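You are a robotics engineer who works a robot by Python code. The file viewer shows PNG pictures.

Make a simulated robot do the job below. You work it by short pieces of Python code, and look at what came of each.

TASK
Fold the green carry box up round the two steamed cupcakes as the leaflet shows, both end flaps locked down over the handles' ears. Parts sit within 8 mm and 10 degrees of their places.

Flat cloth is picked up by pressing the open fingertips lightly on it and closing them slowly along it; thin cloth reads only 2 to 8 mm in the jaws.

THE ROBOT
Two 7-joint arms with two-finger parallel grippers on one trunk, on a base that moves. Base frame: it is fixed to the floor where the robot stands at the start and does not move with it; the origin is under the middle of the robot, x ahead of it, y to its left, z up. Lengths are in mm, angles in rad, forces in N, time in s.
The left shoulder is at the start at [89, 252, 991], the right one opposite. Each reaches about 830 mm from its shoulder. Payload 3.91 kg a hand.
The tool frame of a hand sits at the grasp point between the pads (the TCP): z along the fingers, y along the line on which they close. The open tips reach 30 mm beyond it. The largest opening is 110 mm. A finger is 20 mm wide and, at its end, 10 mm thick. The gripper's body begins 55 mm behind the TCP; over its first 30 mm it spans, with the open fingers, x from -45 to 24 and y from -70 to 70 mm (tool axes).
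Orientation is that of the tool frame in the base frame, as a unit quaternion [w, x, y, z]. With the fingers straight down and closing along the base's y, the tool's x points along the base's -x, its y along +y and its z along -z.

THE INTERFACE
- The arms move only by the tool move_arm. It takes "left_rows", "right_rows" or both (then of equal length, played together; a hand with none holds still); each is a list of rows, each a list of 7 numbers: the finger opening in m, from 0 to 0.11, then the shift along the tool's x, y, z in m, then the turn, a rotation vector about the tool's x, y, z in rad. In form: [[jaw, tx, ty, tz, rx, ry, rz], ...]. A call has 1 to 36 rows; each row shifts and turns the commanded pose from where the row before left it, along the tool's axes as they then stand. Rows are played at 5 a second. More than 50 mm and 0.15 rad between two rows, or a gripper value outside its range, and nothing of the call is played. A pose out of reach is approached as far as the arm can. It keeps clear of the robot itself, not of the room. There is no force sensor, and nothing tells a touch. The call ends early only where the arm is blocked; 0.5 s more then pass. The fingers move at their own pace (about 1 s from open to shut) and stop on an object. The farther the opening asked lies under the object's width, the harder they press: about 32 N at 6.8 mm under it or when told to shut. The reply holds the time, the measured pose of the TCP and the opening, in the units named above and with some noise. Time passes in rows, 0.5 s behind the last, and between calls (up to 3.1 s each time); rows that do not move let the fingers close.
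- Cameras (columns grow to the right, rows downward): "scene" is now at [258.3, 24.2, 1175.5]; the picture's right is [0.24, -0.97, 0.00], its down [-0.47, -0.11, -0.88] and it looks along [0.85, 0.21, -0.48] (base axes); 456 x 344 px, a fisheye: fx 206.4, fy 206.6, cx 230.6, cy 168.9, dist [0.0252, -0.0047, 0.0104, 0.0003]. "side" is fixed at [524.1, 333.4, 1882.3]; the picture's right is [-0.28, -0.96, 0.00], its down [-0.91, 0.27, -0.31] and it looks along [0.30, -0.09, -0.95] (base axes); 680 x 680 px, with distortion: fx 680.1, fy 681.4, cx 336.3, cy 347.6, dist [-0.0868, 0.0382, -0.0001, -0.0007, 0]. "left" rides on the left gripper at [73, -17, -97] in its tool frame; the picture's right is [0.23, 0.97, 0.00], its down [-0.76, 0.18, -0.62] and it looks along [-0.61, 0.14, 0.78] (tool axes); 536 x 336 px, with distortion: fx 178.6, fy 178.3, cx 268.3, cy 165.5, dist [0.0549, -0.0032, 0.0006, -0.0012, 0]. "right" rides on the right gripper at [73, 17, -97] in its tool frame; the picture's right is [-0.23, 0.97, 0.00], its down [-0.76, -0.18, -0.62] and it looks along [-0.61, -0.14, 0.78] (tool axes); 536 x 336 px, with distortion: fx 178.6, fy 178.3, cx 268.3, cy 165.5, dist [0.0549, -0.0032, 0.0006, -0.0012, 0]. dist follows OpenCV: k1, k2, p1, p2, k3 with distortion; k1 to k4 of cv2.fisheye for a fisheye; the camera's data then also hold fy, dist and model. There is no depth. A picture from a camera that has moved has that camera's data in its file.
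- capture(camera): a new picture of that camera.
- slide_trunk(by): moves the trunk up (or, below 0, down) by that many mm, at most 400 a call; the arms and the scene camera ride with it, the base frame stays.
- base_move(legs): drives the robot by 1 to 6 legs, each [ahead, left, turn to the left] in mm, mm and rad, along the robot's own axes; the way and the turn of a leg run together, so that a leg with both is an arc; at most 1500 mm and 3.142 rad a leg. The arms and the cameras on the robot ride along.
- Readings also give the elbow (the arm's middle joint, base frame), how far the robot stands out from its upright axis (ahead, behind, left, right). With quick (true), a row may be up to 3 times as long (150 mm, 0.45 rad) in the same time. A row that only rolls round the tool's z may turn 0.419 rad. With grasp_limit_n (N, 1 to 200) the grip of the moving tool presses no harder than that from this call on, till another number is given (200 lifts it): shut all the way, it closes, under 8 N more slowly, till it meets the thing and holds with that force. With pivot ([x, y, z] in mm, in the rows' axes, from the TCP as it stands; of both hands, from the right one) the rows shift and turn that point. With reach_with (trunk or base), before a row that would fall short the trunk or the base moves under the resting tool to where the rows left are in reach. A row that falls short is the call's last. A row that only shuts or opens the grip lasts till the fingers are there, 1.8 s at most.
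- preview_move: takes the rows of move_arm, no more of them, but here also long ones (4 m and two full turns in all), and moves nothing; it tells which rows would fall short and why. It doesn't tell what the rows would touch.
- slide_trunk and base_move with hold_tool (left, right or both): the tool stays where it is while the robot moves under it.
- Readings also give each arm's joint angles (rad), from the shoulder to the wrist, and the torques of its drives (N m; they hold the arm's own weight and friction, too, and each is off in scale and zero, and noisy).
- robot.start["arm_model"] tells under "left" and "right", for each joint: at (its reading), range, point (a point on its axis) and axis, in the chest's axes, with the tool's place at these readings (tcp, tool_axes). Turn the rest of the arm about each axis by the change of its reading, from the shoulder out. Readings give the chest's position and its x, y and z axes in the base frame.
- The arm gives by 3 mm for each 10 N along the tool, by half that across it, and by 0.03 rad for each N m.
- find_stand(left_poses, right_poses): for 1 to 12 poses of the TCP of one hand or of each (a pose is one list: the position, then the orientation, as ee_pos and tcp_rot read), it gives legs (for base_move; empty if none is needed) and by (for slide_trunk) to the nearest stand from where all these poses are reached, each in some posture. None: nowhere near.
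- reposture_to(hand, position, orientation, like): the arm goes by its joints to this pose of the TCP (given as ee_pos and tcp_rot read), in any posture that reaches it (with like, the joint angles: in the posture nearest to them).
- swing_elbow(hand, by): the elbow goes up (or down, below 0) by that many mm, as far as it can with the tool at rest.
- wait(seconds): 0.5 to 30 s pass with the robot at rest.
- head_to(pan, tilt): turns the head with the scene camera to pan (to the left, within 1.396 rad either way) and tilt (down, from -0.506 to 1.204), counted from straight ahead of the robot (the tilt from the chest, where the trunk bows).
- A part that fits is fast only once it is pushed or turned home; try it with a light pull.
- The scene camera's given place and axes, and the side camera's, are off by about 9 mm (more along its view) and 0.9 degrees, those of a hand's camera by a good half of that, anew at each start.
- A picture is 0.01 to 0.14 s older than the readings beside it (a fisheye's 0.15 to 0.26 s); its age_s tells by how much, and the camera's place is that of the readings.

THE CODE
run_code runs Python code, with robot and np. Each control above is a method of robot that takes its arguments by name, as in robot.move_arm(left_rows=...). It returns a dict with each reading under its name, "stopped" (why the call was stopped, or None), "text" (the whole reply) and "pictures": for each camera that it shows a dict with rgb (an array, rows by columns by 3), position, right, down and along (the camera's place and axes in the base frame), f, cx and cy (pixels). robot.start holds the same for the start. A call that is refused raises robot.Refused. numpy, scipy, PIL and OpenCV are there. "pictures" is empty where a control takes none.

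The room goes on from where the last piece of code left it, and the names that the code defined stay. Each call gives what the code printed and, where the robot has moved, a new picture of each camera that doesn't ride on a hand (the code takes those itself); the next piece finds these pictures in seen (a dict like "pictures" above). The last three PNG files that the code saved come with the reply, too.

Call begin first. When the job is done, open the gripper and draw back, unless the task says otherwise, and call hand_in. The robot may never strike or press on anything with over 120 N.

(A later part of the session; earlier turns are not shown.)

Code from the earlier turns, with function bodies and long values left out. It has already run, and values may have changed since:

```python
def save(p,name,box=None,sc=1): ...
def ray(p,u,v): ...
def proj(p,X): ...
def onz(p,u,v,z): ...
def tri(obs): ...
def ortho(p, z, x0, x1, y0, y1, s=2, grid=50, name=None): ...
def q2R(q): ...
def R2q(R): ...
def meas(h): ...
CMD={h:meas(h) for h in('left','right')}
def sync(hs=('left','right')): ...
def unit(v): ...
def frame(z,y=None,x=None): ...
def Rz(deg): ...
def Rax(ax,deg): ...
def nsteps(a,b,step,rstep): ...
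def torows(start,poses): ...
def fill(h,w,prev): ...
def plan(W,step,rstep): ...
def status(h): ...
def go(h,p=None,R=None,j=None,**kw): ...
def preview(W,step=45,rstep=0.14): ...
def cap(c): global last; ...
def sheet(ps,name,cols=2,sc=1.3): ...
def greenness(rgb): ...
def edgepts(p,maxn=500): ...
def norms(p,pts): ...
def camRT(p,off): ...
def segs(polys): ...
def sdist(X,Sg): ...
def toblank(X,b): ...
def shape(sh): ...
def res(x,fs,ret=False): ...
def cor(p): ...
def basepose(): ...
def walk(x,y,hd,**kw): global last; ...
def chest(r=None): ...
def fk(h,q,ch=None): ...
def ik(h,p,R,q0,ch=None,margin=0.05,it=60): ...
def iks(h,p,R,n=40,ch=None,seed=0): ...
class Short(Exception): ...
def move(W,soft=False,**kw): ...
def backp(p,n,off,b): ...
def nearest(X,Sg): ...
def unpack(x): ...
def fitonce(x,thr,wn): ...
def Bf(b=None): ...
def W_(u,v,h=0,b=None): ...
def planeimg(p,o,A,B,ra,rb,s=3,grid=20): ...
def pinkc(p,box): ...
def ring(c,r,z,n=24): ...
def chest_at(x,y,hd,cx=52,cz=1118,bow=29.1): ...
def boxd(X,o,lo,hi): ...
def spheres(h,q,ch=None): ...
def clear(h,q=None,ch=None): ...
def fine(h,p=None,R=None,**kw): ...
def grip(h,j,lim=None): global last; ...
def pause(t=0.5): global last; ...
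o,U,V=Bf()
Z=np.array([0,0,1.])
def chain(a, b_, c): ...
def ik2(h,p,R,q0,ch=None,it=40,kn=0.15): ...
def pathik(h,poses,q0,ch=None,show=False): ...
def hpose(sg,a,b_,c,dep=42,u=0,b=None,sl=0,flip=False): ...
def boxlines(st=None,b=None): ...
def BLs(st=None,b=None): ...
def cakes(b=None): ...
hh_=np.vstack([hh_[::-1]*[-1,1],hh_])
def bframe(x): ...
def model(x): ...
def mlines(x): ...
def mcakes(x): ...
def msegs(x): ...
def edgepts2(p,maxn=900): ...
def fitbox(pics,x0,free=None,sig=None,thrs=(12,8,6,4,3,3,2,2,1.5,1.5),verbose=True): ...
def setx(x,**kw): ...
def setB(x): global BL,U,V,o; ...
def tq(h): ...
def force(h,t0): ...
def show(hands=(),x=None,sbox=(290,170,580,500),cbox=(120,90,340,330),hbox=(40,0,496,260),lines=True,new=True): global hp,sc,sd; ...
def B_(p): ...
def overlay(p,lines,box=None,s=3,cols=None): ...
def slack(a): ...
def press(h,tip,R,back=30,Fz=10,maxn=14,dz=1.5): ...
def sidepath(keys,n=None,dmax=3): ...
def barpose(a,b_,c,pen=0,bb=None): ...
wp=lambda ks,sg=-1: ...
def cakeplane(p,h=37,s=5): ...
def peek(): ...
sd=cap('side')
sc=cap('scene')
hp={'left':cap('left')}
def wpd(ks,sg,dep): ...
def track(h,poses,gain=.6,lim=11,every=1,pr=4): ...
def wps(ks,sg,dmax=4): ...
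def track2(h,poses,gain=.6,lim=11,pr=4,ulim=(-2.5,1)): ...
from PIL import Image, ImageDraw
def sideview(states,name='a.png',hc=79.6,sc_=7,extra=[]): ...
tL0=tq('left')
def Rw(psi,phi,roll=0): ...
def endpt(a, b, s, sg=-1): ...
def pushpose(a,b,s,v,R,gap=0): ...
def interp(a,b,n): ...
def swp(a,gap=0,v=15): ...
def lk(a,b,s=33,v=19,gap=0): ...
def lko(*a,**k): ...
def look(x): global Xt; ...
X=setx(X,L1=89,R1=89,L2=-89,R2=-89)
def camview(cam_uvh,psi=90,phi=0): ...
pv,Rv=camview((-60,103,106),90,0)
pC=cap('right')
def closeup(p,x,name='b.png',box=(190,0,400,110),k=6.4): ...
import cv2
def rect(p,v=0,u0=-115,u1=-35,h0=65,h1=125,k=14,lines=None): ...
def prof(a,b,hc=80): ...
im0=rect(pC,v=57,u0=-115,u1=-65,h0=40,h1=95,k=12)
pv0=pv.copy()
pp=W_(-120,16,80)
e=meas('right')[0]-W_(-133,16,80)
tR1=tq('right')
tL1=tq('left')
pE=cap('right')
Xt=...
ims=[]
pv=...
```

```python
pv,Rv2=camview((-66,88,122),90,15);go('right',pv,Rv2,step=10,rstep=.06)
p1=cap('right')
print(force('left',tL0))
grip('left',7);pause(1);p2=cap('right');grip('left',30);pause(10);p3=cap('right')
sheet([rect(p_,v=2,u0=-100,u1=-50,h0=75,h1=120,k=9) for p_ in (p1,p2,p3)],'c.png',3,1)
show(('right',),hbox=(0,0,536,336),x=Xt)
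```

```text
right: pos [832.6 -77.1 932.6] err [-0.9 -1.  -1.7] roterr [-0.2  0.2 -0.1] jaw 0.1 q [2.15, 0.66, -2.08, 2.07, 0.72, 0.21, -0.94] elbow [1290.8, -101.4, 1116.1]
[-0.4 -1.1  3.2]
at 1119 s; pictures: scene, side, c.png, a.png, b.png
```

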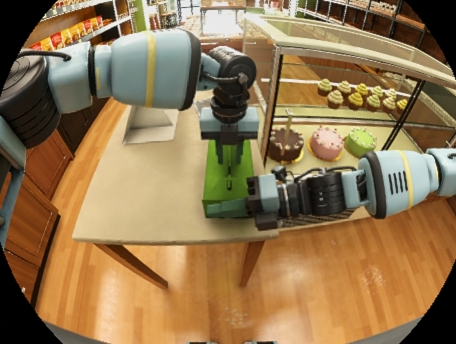

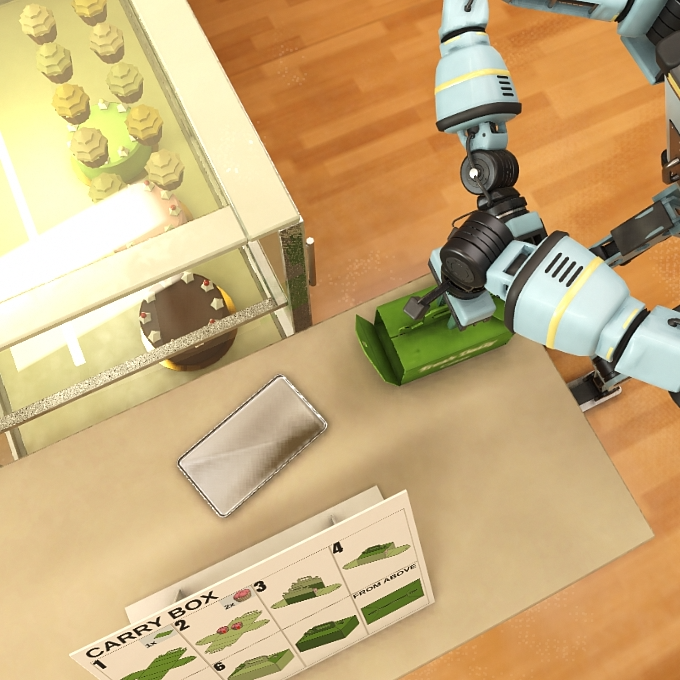

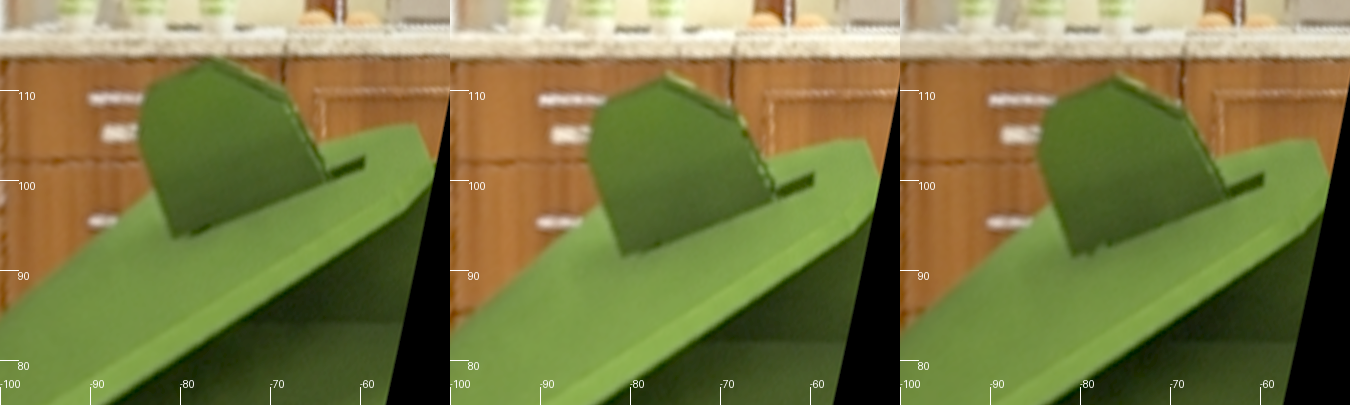

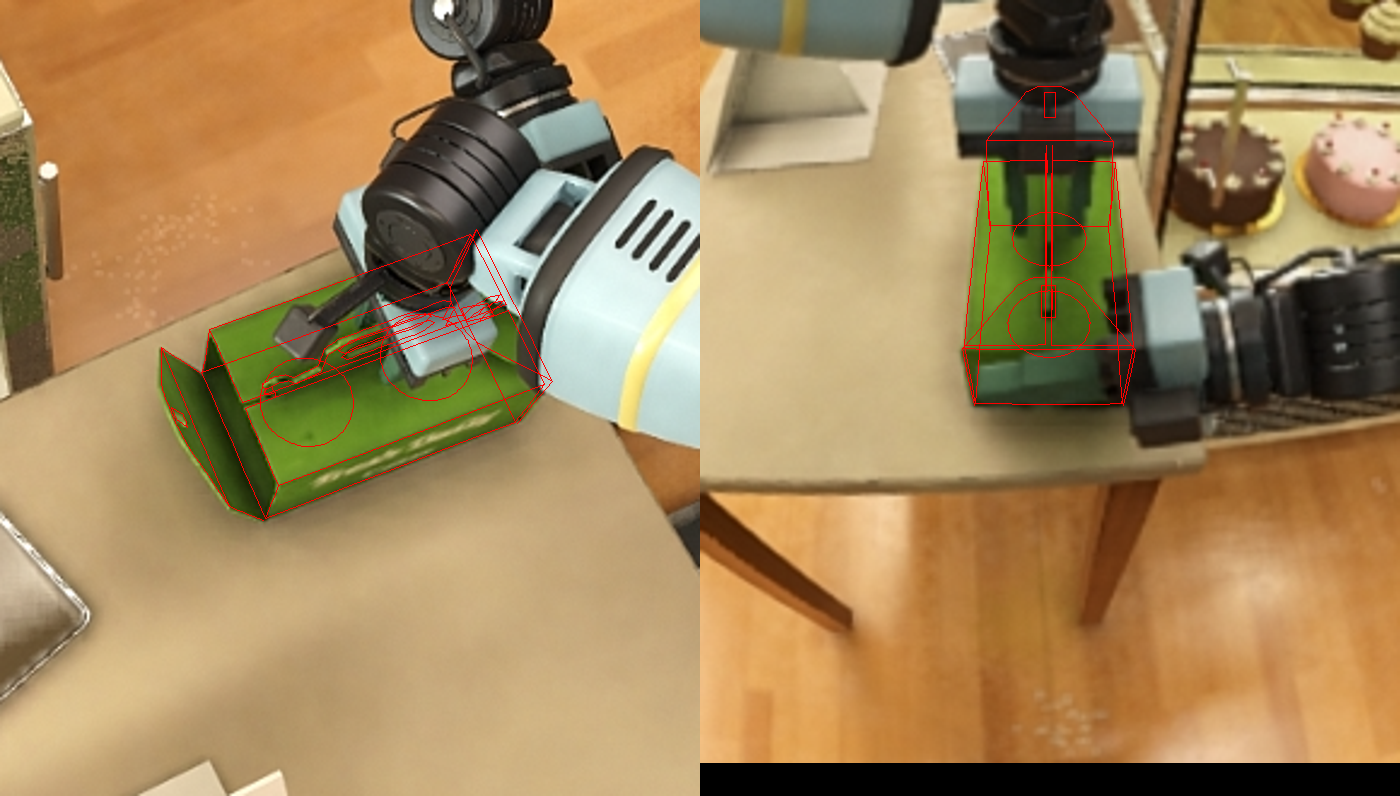

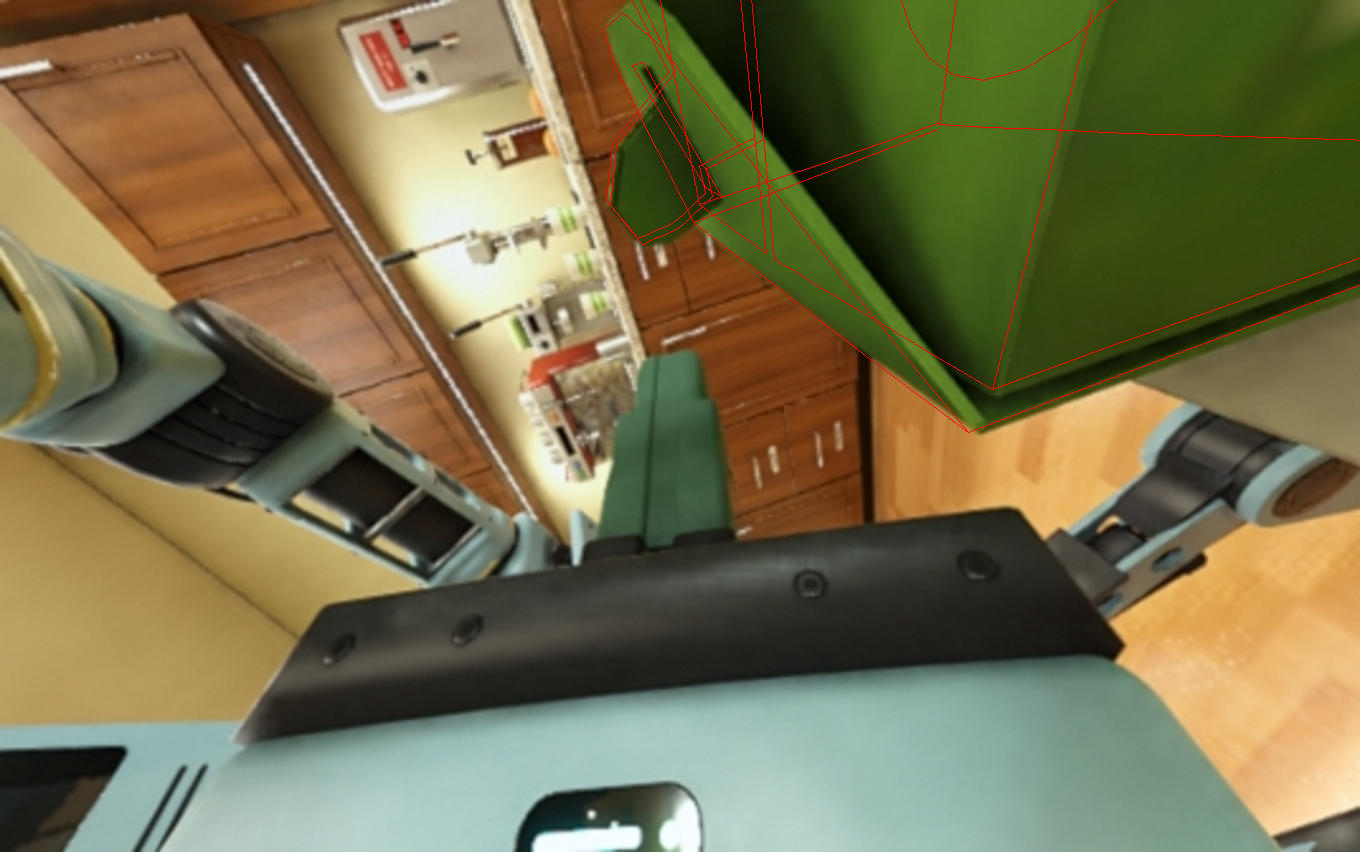

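```python
X=setx(X,N0=88.5,N1=70,L0=90,R0=90,L1=89.5,R1=89.5,L2=-89.5,R2=-89.5);X[:3]=[830.7,62.8,5.05];setB(X)
pc,Rc=CMD['right']
move({'right':[(pc+V*60-U*15,Rc,0),(W_(-180,190,130),Rc,0),(W_(-190,190,115),Rw(82,22),0)]},step=20,rstep=.1)
print(B_(meas('left')[0]))
print(grip('left',10,32));print(grip('left',0,32))
pl,Rl=CMD['left'];c0=W_(0,0,0).copy()
go('left',pl+Z*12,Rl,step=2)
go('left',pl+Z*12-np.array([0,25,0]),Rl,step=4)
Xq=setx(X,dz=11);Xq[1]-=25
show(('left','right'),lines=False)
Xt=fitbox([sd,sc,hp['left'],hp['right']],Xq,free=['x','y','yaw','dz','rollU','pitchV','N0','N1','F0'],thrs=(6,5,4,3,3,2,2,1.5,1.5),sig={'x':3,'y':3,'yaw':2,'N0':4,'N1':4})
show(('left','right'),x=Xt,new=False)
```

```text
right: pos [1036.3 -111.4  933.1] err [-0.4 -1.7 -2.9] roterr [-0.1 -0.  -0.1] jaw 0.1 q [2.15, 1.43, -2.02, 2.34, -0.57, 0.46, -1.43] elbow [1450.9, -293.5, 1096.4]
[ -1.8  -1.  127.6]
9.3
3.1
left: pos [831.1  61.2 958.7] err [-0.6 -0.4 -1.6] roterr [-0.2 -0.1 -0.1] jaw 3.3 q [2.43, 0.1, -1.96, 1.3, -1.13, 1.34, 1.08] elbow [592.9, -128.6, 1206.2]
left: pos [831.2  36.  960.2] err [-0.5 -0.6 -0.1] roterr [-0.2 -0.1 -0.1] jaw 3.3 q [2.46, 0.15, -1.96, 1.44, -1.14, 1.31, 1.16] elbow [579.0, -132.8, 1215.7]
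x=831.1(0.3) y=35.8(0.2) yaw=5.2(0.1) dz=13.4(0.2) rollU=0.3(0.3) pitchV=-0.4(0.2) N0=89.1(0.3) N1=71.2(1.0) F0=66.0(0.2) | inl ['265/900', '243/247', '218/563', '407/900'] med 0.21
at 1129 s; pictures: scene, side, a.png, b.png, c.png
```

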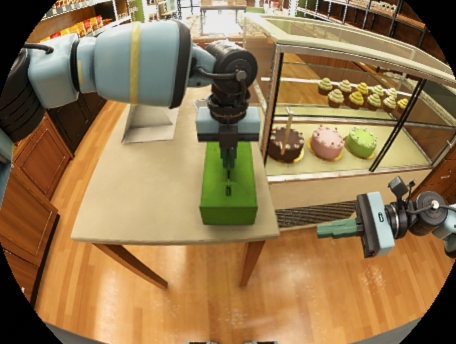

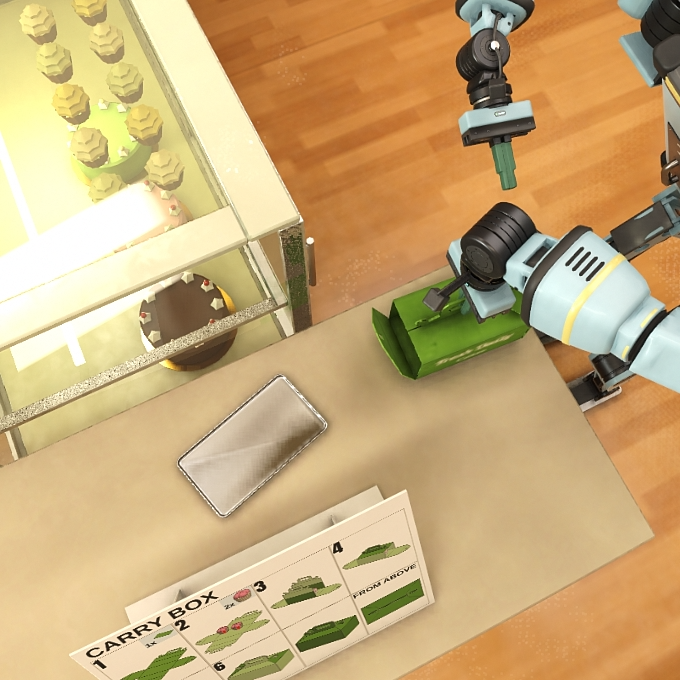

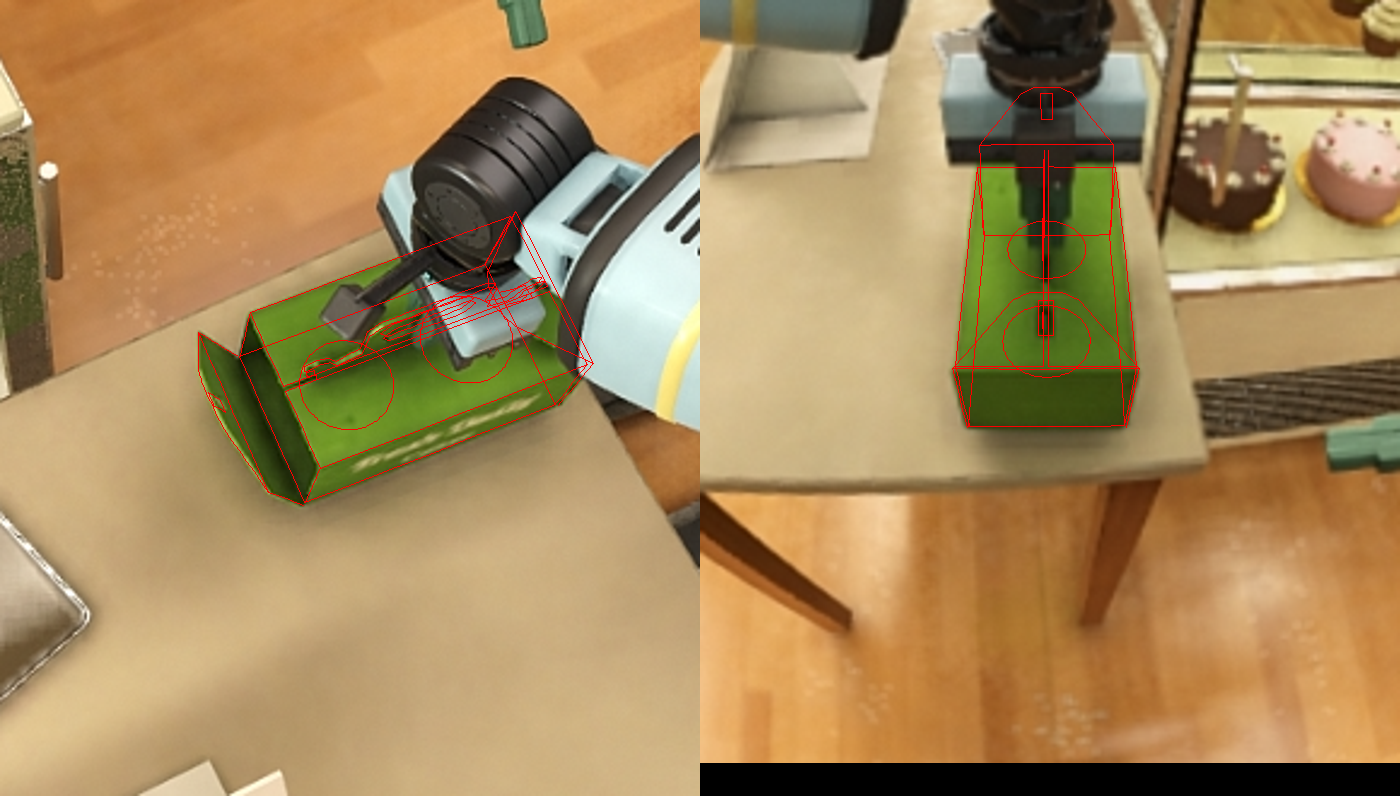

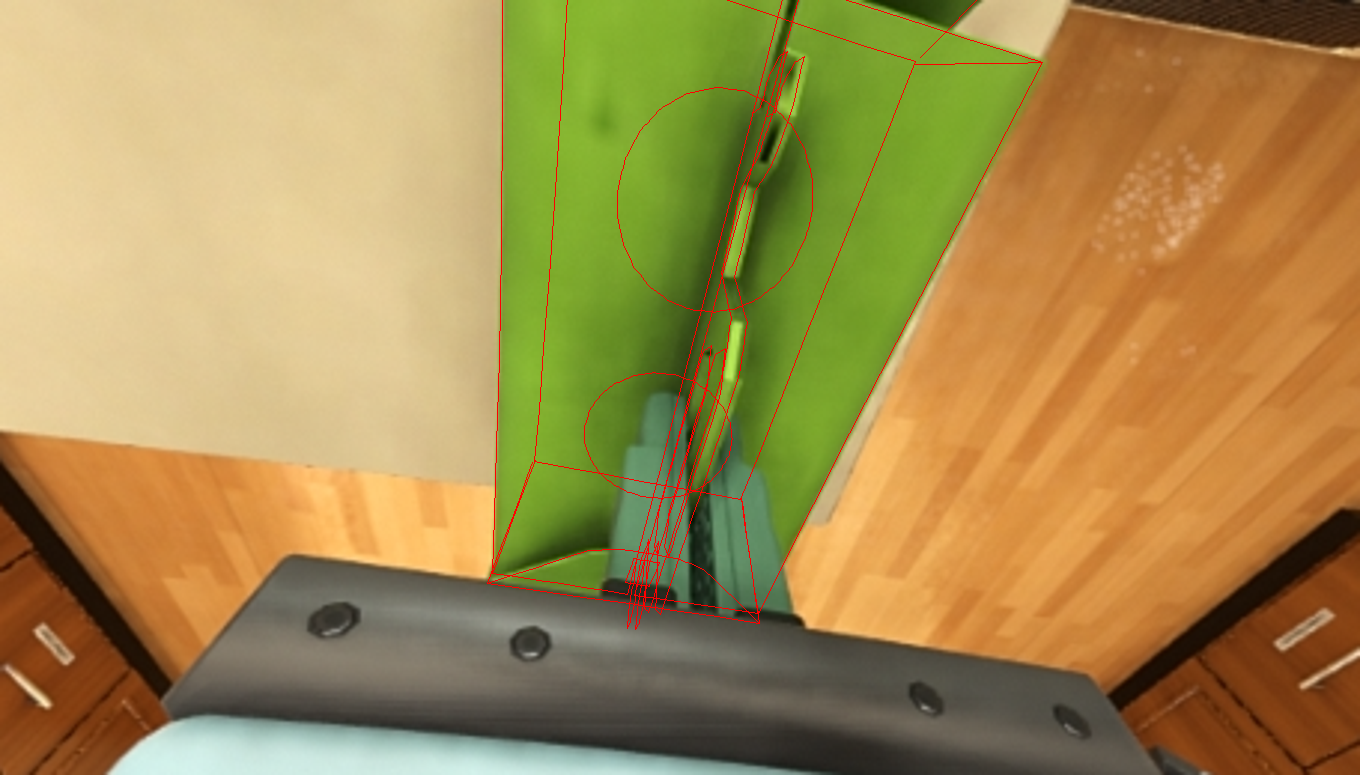

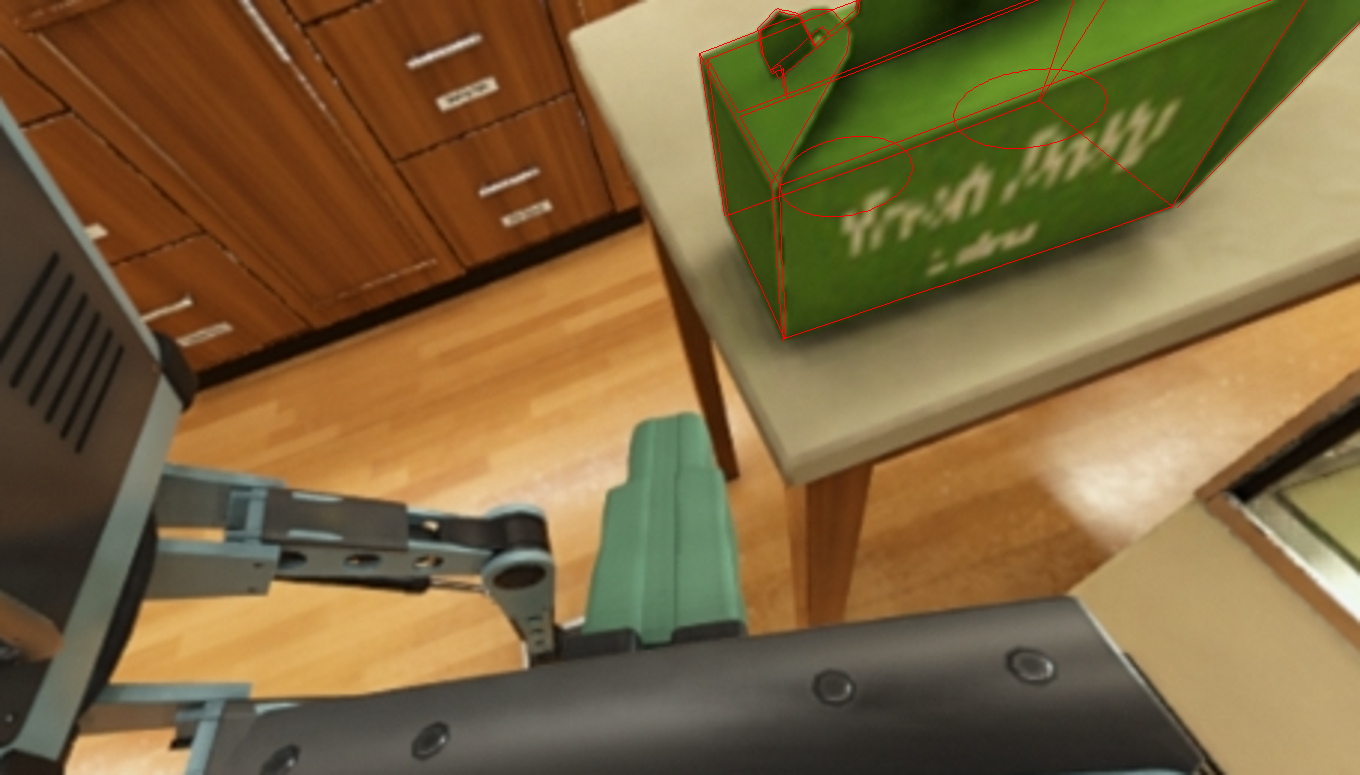

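```python
pT=pl+Z*12-np.array([0,25,0])
move({'left':[(pT,Rz(-a)@Rl,0) for a in (1,3,8,90,172,177,179,180)]},rstep=.05)
Rd=Rz(-180)@Rl
go('left',pl+Z*12+np.array([0,2,0]),Rd,step=4)
go('left',pl+np.array([0,2,0]),Rd,step=2);print(B_(meas('left')[0]))
grip('left',40);pause(.5)
pc,_=CMD['left']
go('left',pc+Z*62,Rd,40,step=15)
move({'left':[(pc+Z*62,Rz(a)@Rd,40) for a in (45,90,135,180)]},rstep=.14)
X=setx(X,N0=66.5,N1=1,F0=89,F1=70.5)
show(('left','right'),lines=False)
Xt=fitbox([sd,sc,hp['left'],hp['right']],X,free=['x','y','yaw','N0','N1','F0','F1'],thrs=(8,6,5,4,3,3,2,2,1.5,1.5),sig={'x':4,'y':4,'yaw':2,'N0':4,'N1':4})
show(('left','right'),x=Xt,new=False)
```

```text
left: pos [832.5  35.9 959.2] err [ 0.8 -0.7 -1.1] roterr [0.3 0.  0.2] jaw 3.3 q [2.27, 0.19, -1.7, 1.43, -1.38, 1.5, -1.92] elbow [566.0, -123.0, 1165.5]
left: pos [831.4  63.1 958.6] err [-0.3 -0.5 -1.7] roterr [0.3 0.2 0.2] jaw 3.3 q [2.25, 0.15, -1.7, 1.29, -1.38, 1.52, -2.02] elbow [581.1, -119.3, 1156.0]
left: pos [831.2  62.7 949.2] err [-0.5 -0.9  0.9] roterr [ 0.2 -0.1 -0.1] jaw 3.3 q [2.23, 0.15, -1.71, 1.3, -1.39, 1.5, -2.01] elbow [578.4, -119.6, 1153.0]
[ -0.1   0.5 128.2]
left: pos [ 832.5   61.7 1008.7] err [ 0.8 -1.9 -1.6] roterr [ 0.2 -0.1 -0.1] jaw 40.3 q [2.32, 0.14, -1.65, 1.26, -1.34, 1.6, -2.02] elbow [583.8, -121.5, 1185.8]
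left: pos [ 829.6   63.7 1009.8] err [-2.1  0.1 -0.5] roterr [-0.1  0.1 -0.1] jaw 40.3 q [2.5, 0.1, -1.95, 1.26, -1.06, 1.4, 1.04] elbow [597.7, -138.5, 1234.2]
x=830.8(0.1) y=64.9(0.3) yaw=5.2(0.1) N0=64.9(0.3) N1=3.1(0.8) F0=89.8(0.2) F1=70.4(13.9) | inl ['262/900', '232/266', '348/525', '561/900'] med 0.26
at 1154 s; pictures: scene, side, a.png, b.png, c.png
```

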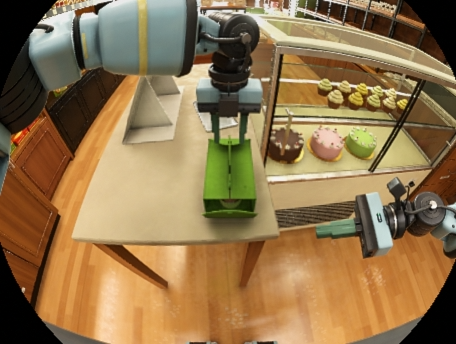

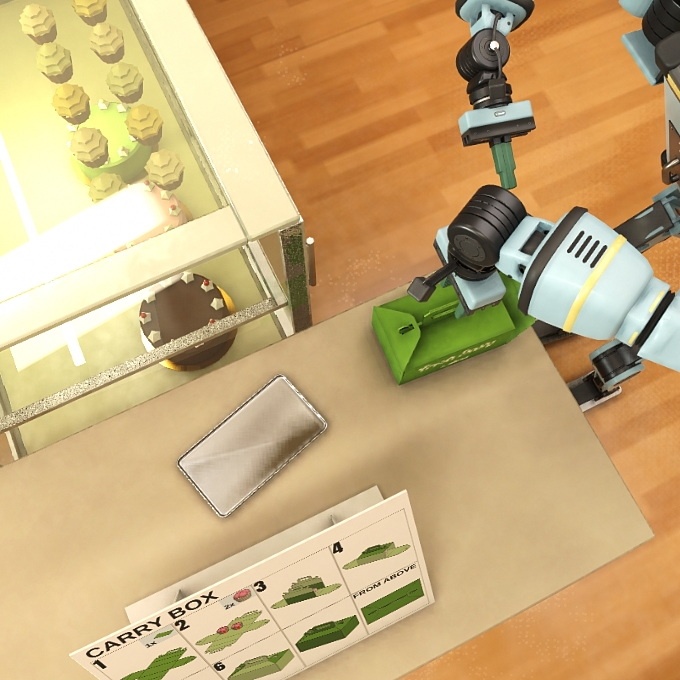

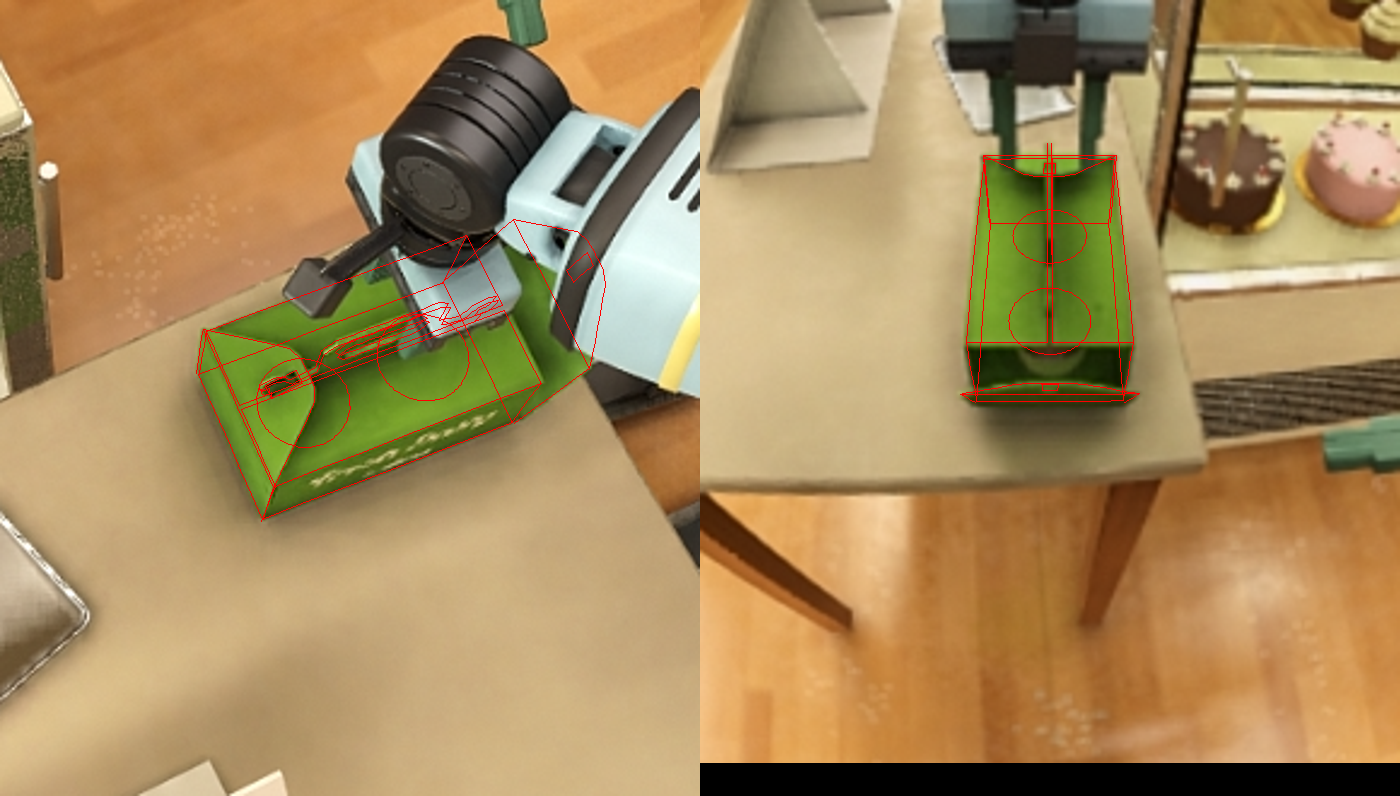

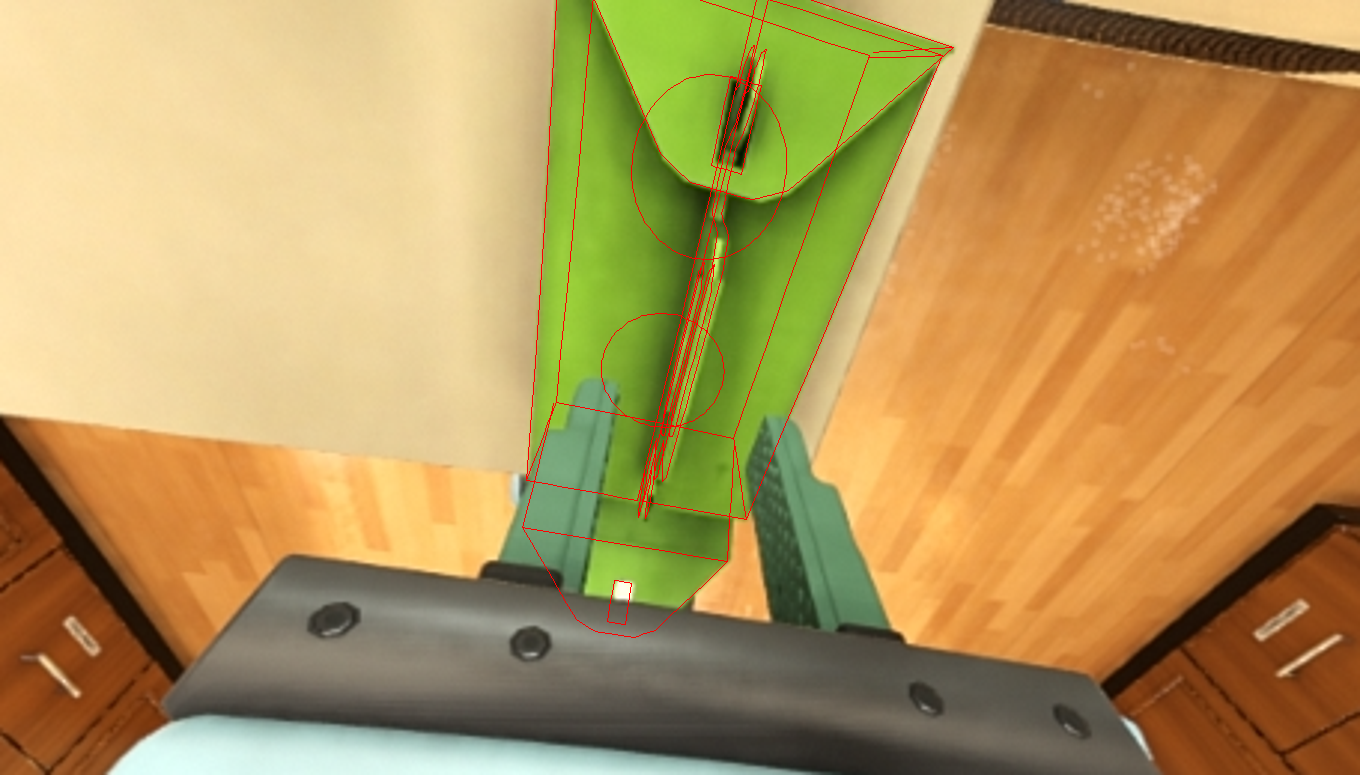

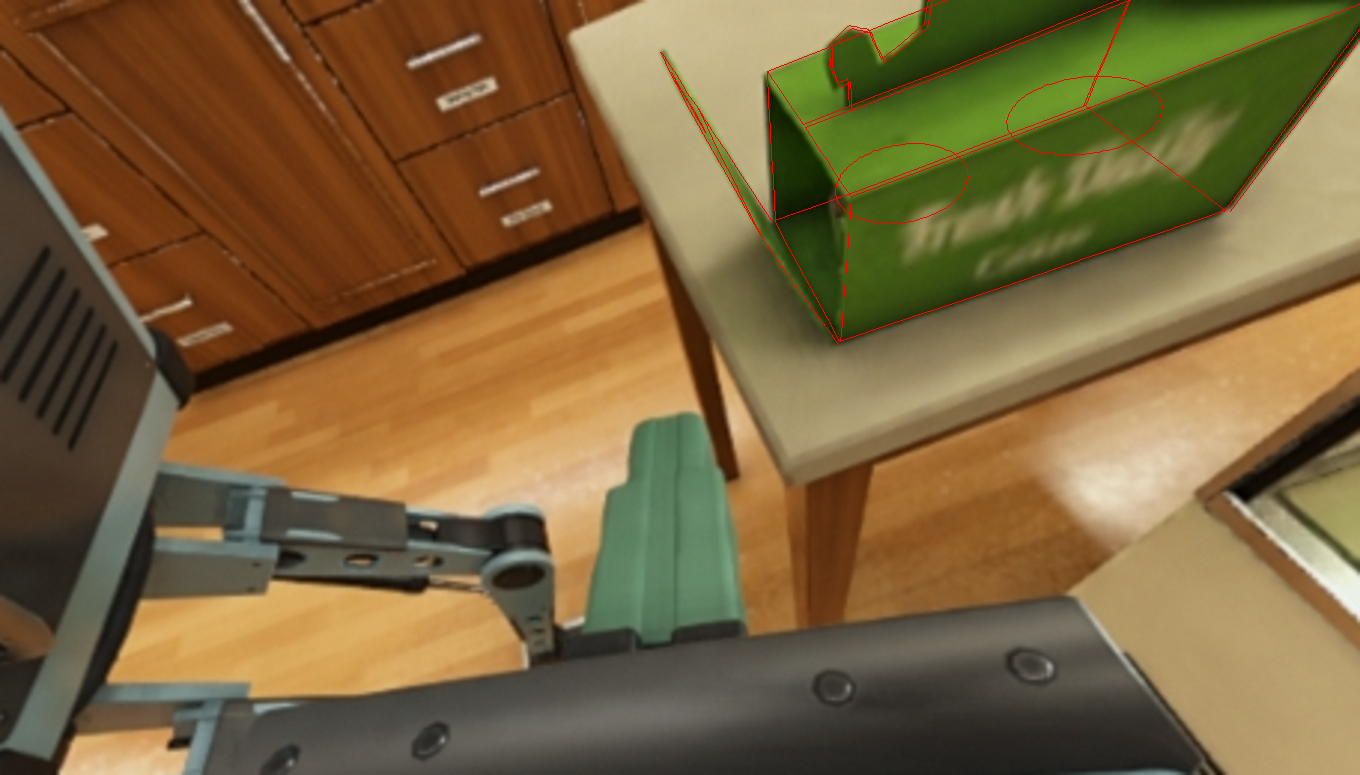

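```python
X[:3]=[830.8,64.5,5.2];setB(X)
DFv=frame(-Z,x=U)
pt=W_(0,0,165);go('left',pt,DFv,40,step=10,verbose=False);e=meas('left')[0]-pt
pt=W_(0,0,126);go('left',pt-e*.8,DFv,26,step=8);print(B_(meas('left')[0]))
print(grip('left',10,32));print(grip('left',0,32))
p0,R0=swp(45)
move({'right':[(p0+V*60,R0,0),(p0,R0,0)]},step=15,rstep=.06)
show(('left','right'),lines=False)
Xt=fitbox([sd,sc,hp['left'],hp['right']],X,free=['x','y','yaw','N0','N1','F0'],thrs=(6,5,4,3,3,2,2,1.5,1.5),sig={'x':4,'y':4,'yaw':2,'N0':4,'N1':4})
th=np.linspace(0,2*np.pi,40)
ring=[np.array([W_(-44.5+26*np.cos(t),26*np.sin(t),1.5) for t in th])]
im=overlay(hp['right'],ring+model(Xt)['floor'],(280,40,440,200),6);save((255*(im/255.)**.6).astype(np.uint8),'b.png')
```

```text
left: pos [830.4  64.1 947.7] err [-1.  -1.5 -1.5] roterr [-0.1  0.1 -0.1] jaw 26.3 q [2.41, 0.09, -2.0, 1.29, -1.13, 1.31, 1.06] elbow [597.1, -126.7, 1201.7]
[ -0.4  -0.4 126.7]
10.3
3.4
right: pos [ 890.  -108.8  888.2] err [-1.6  0.  -1.8] roterr [-0.4 -0.   0.1] jaw 0.1 q [2.06, 0.86, -2.1, 2.27, -0.58, -0.06, -1.35] elbow [1345.4, -140.5, 1086.8]
x=831.4(0.1) y=65.2(0.3) yaw=5.0(0.1) N0=65.1(0.2) N1=3.4(0.5) F0=89.9(0.3) | inl ['260/900', '206/217', '161/577', '559/900'] med 0.39
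at 1160 s; pictures: scene, side, a.png, c.png, b.png
```

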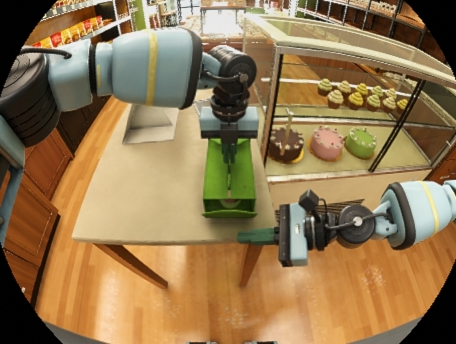

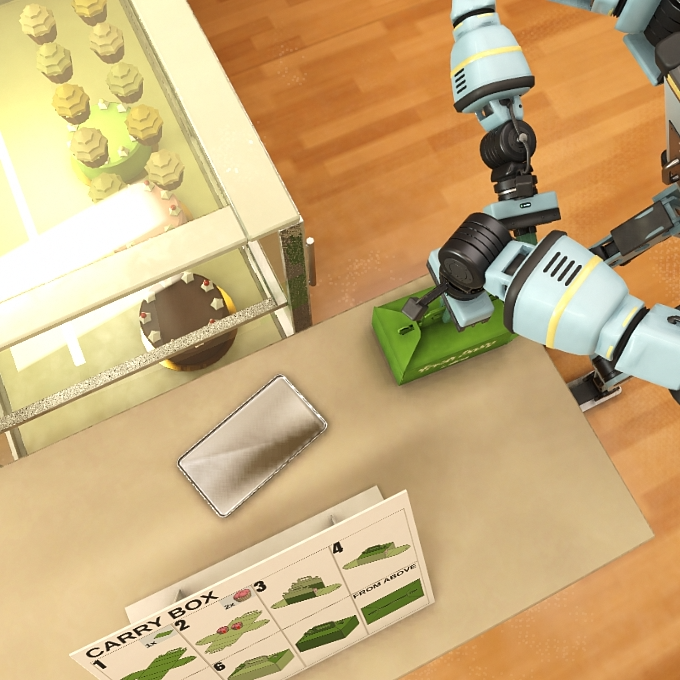

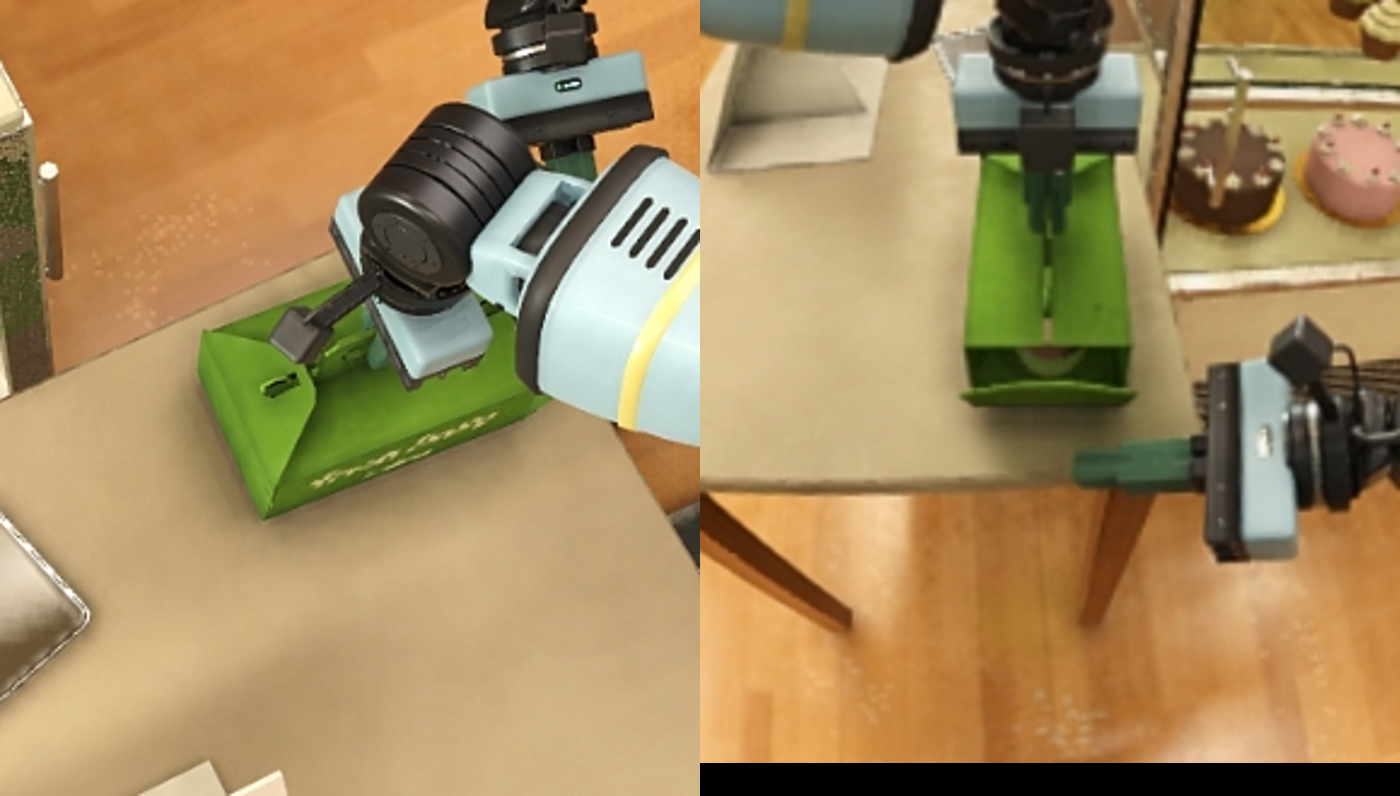

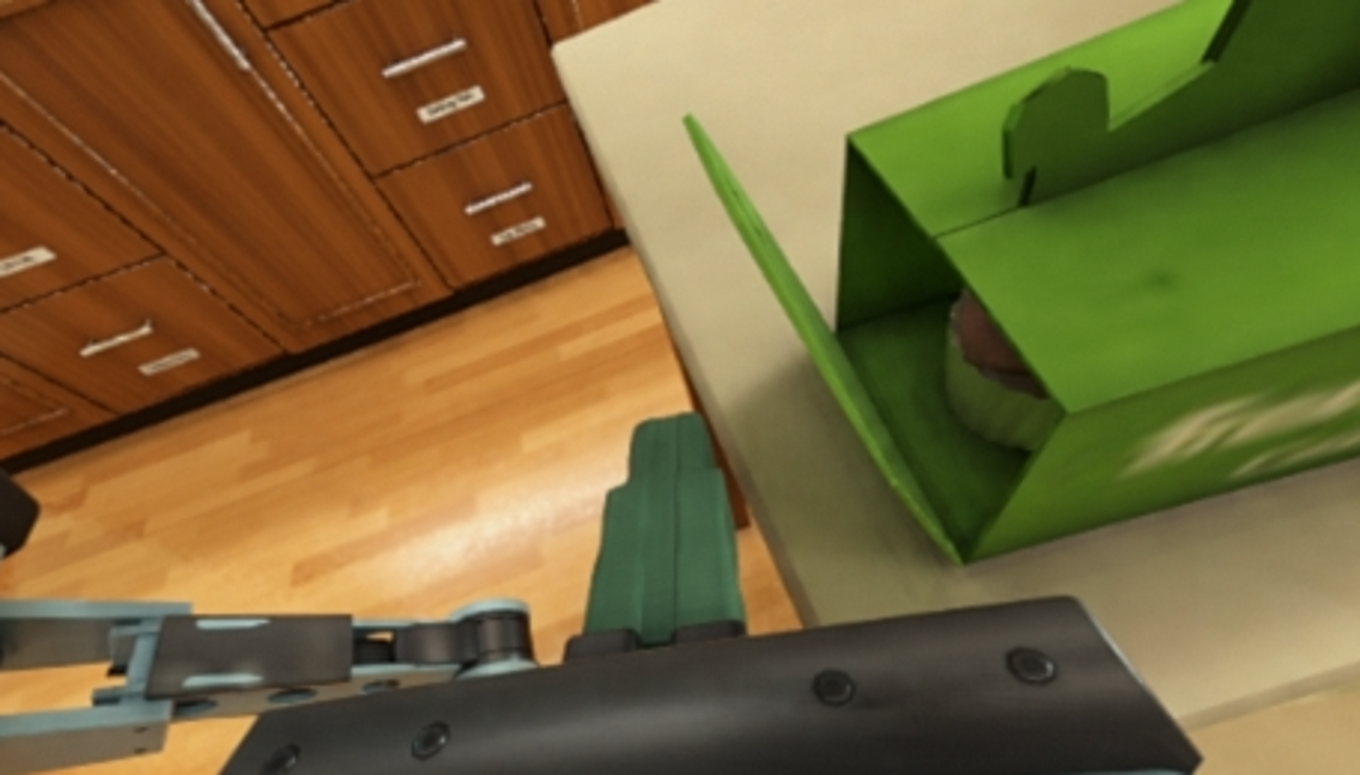

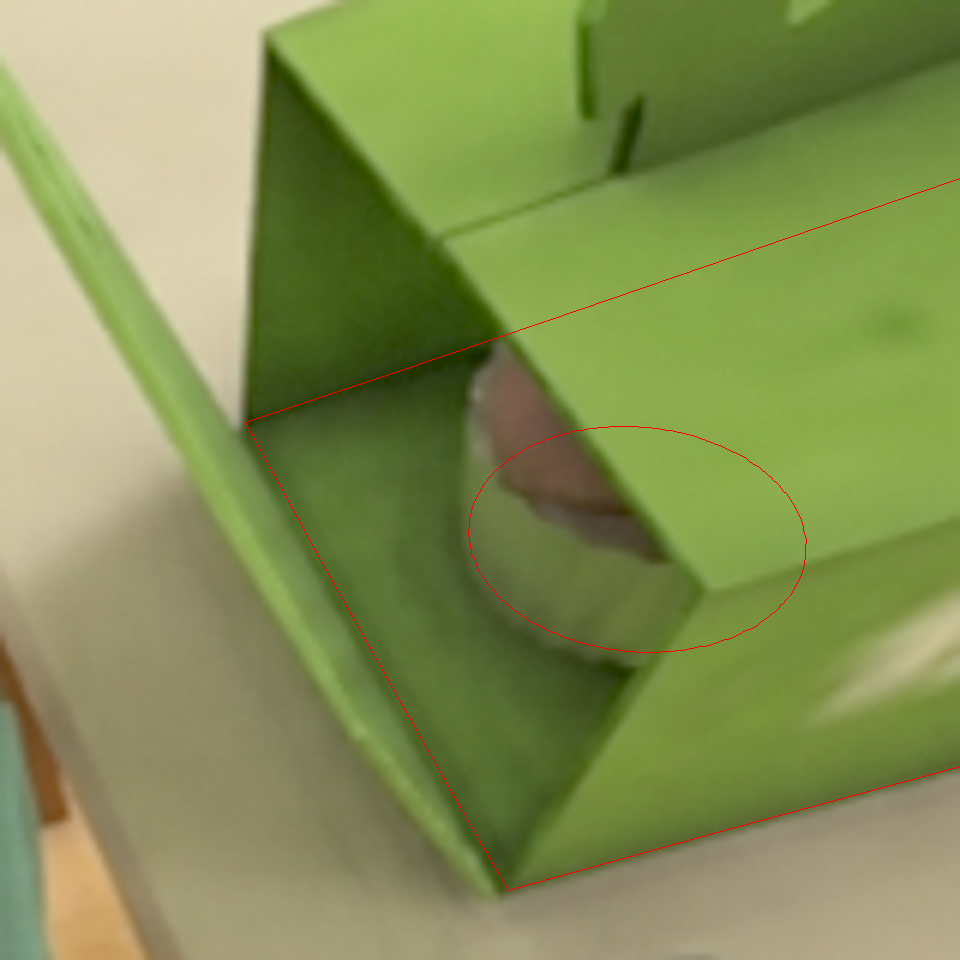

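```python
X[:3]=[831.0,64.8,5.1];setB(X)
RL=Rw(72,32)
move({'right':[lk(56,0,gap=8,v=20),lk(65,3,gap=8,v=20)]},step=8,rstep=.05)
eR=meas('right')[0]-CMD['right'][0]
move({'right':[lko(*k,v=20) for k in sidepath([(65,3),(89,6),(89,30)],dmax=3)]},step=8,rstep=.05)
tR1=tq('right');tL1=tq('left')
for b,v in ((34,20),(38,21),(43,21),(48,21),(53,21)):
    go('right',*lko(88,b,v=v),verbose=False,tol=9);print(b,meas('right')[0]-lk(88,b,v=v)[0],force('right',tR1),force('left',tL1))
look(setx(X,N0=89,N1=45))
```

```text
right: pos [881.  -98.7 946.1] err [-0.8  0.4 -1.4] roterr [-0.3  0.1  0.1] jaw 0.1 q [2.59, 0.64, -2.37, 2.41, -0.12, -0.32, -1.31] elbow [1292.0, -128.7, 1223.2]
right: pos [875.  -31.4 957. ] err [-1.3 -1.1 -1.6] roterr [-0.2  0.2  0. ] jaw 0.1 q [2.58, 0.63, -2.33, 2.18, -0.12, -0.11, -1.29] elbow [1288.2, -124.5, 1225.6]
34 [-0.7 -1.4  0.3] [ 0.8 -1.  -1.8] [-0.1  0.3  0.2]
38 [-0.3 -0.9 -1.3] [ 3.2 -0.7 -0.9] [-1.   0.1  0.6]
43 [-0.2 -1.9 -0.7] [-0.2  1.6 -3.5] [-1.  -0.1 -0.4]
48 [-0.3 -2.5 -1.1] [-0.3  2.5 -1.3] [-0.5 -1.5  0.6]
53 [ 1.  -2.5 -1.5] [-2.5  5.1 -1.7] [-0.1 -3.2  0.8]
x=830.5(0.2) y=63.7(0.2) yaw=5.6(0.1) L0=89.4(0.2) R0=90.7(0.2) N0=89.1(0.2) N1=38.2(3.6) | inl ['193/900', '214/215', '191/579', '428/679'] med 0.33
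at 1169 s; pictures: scene, side, a.png, b.png, c.png
```

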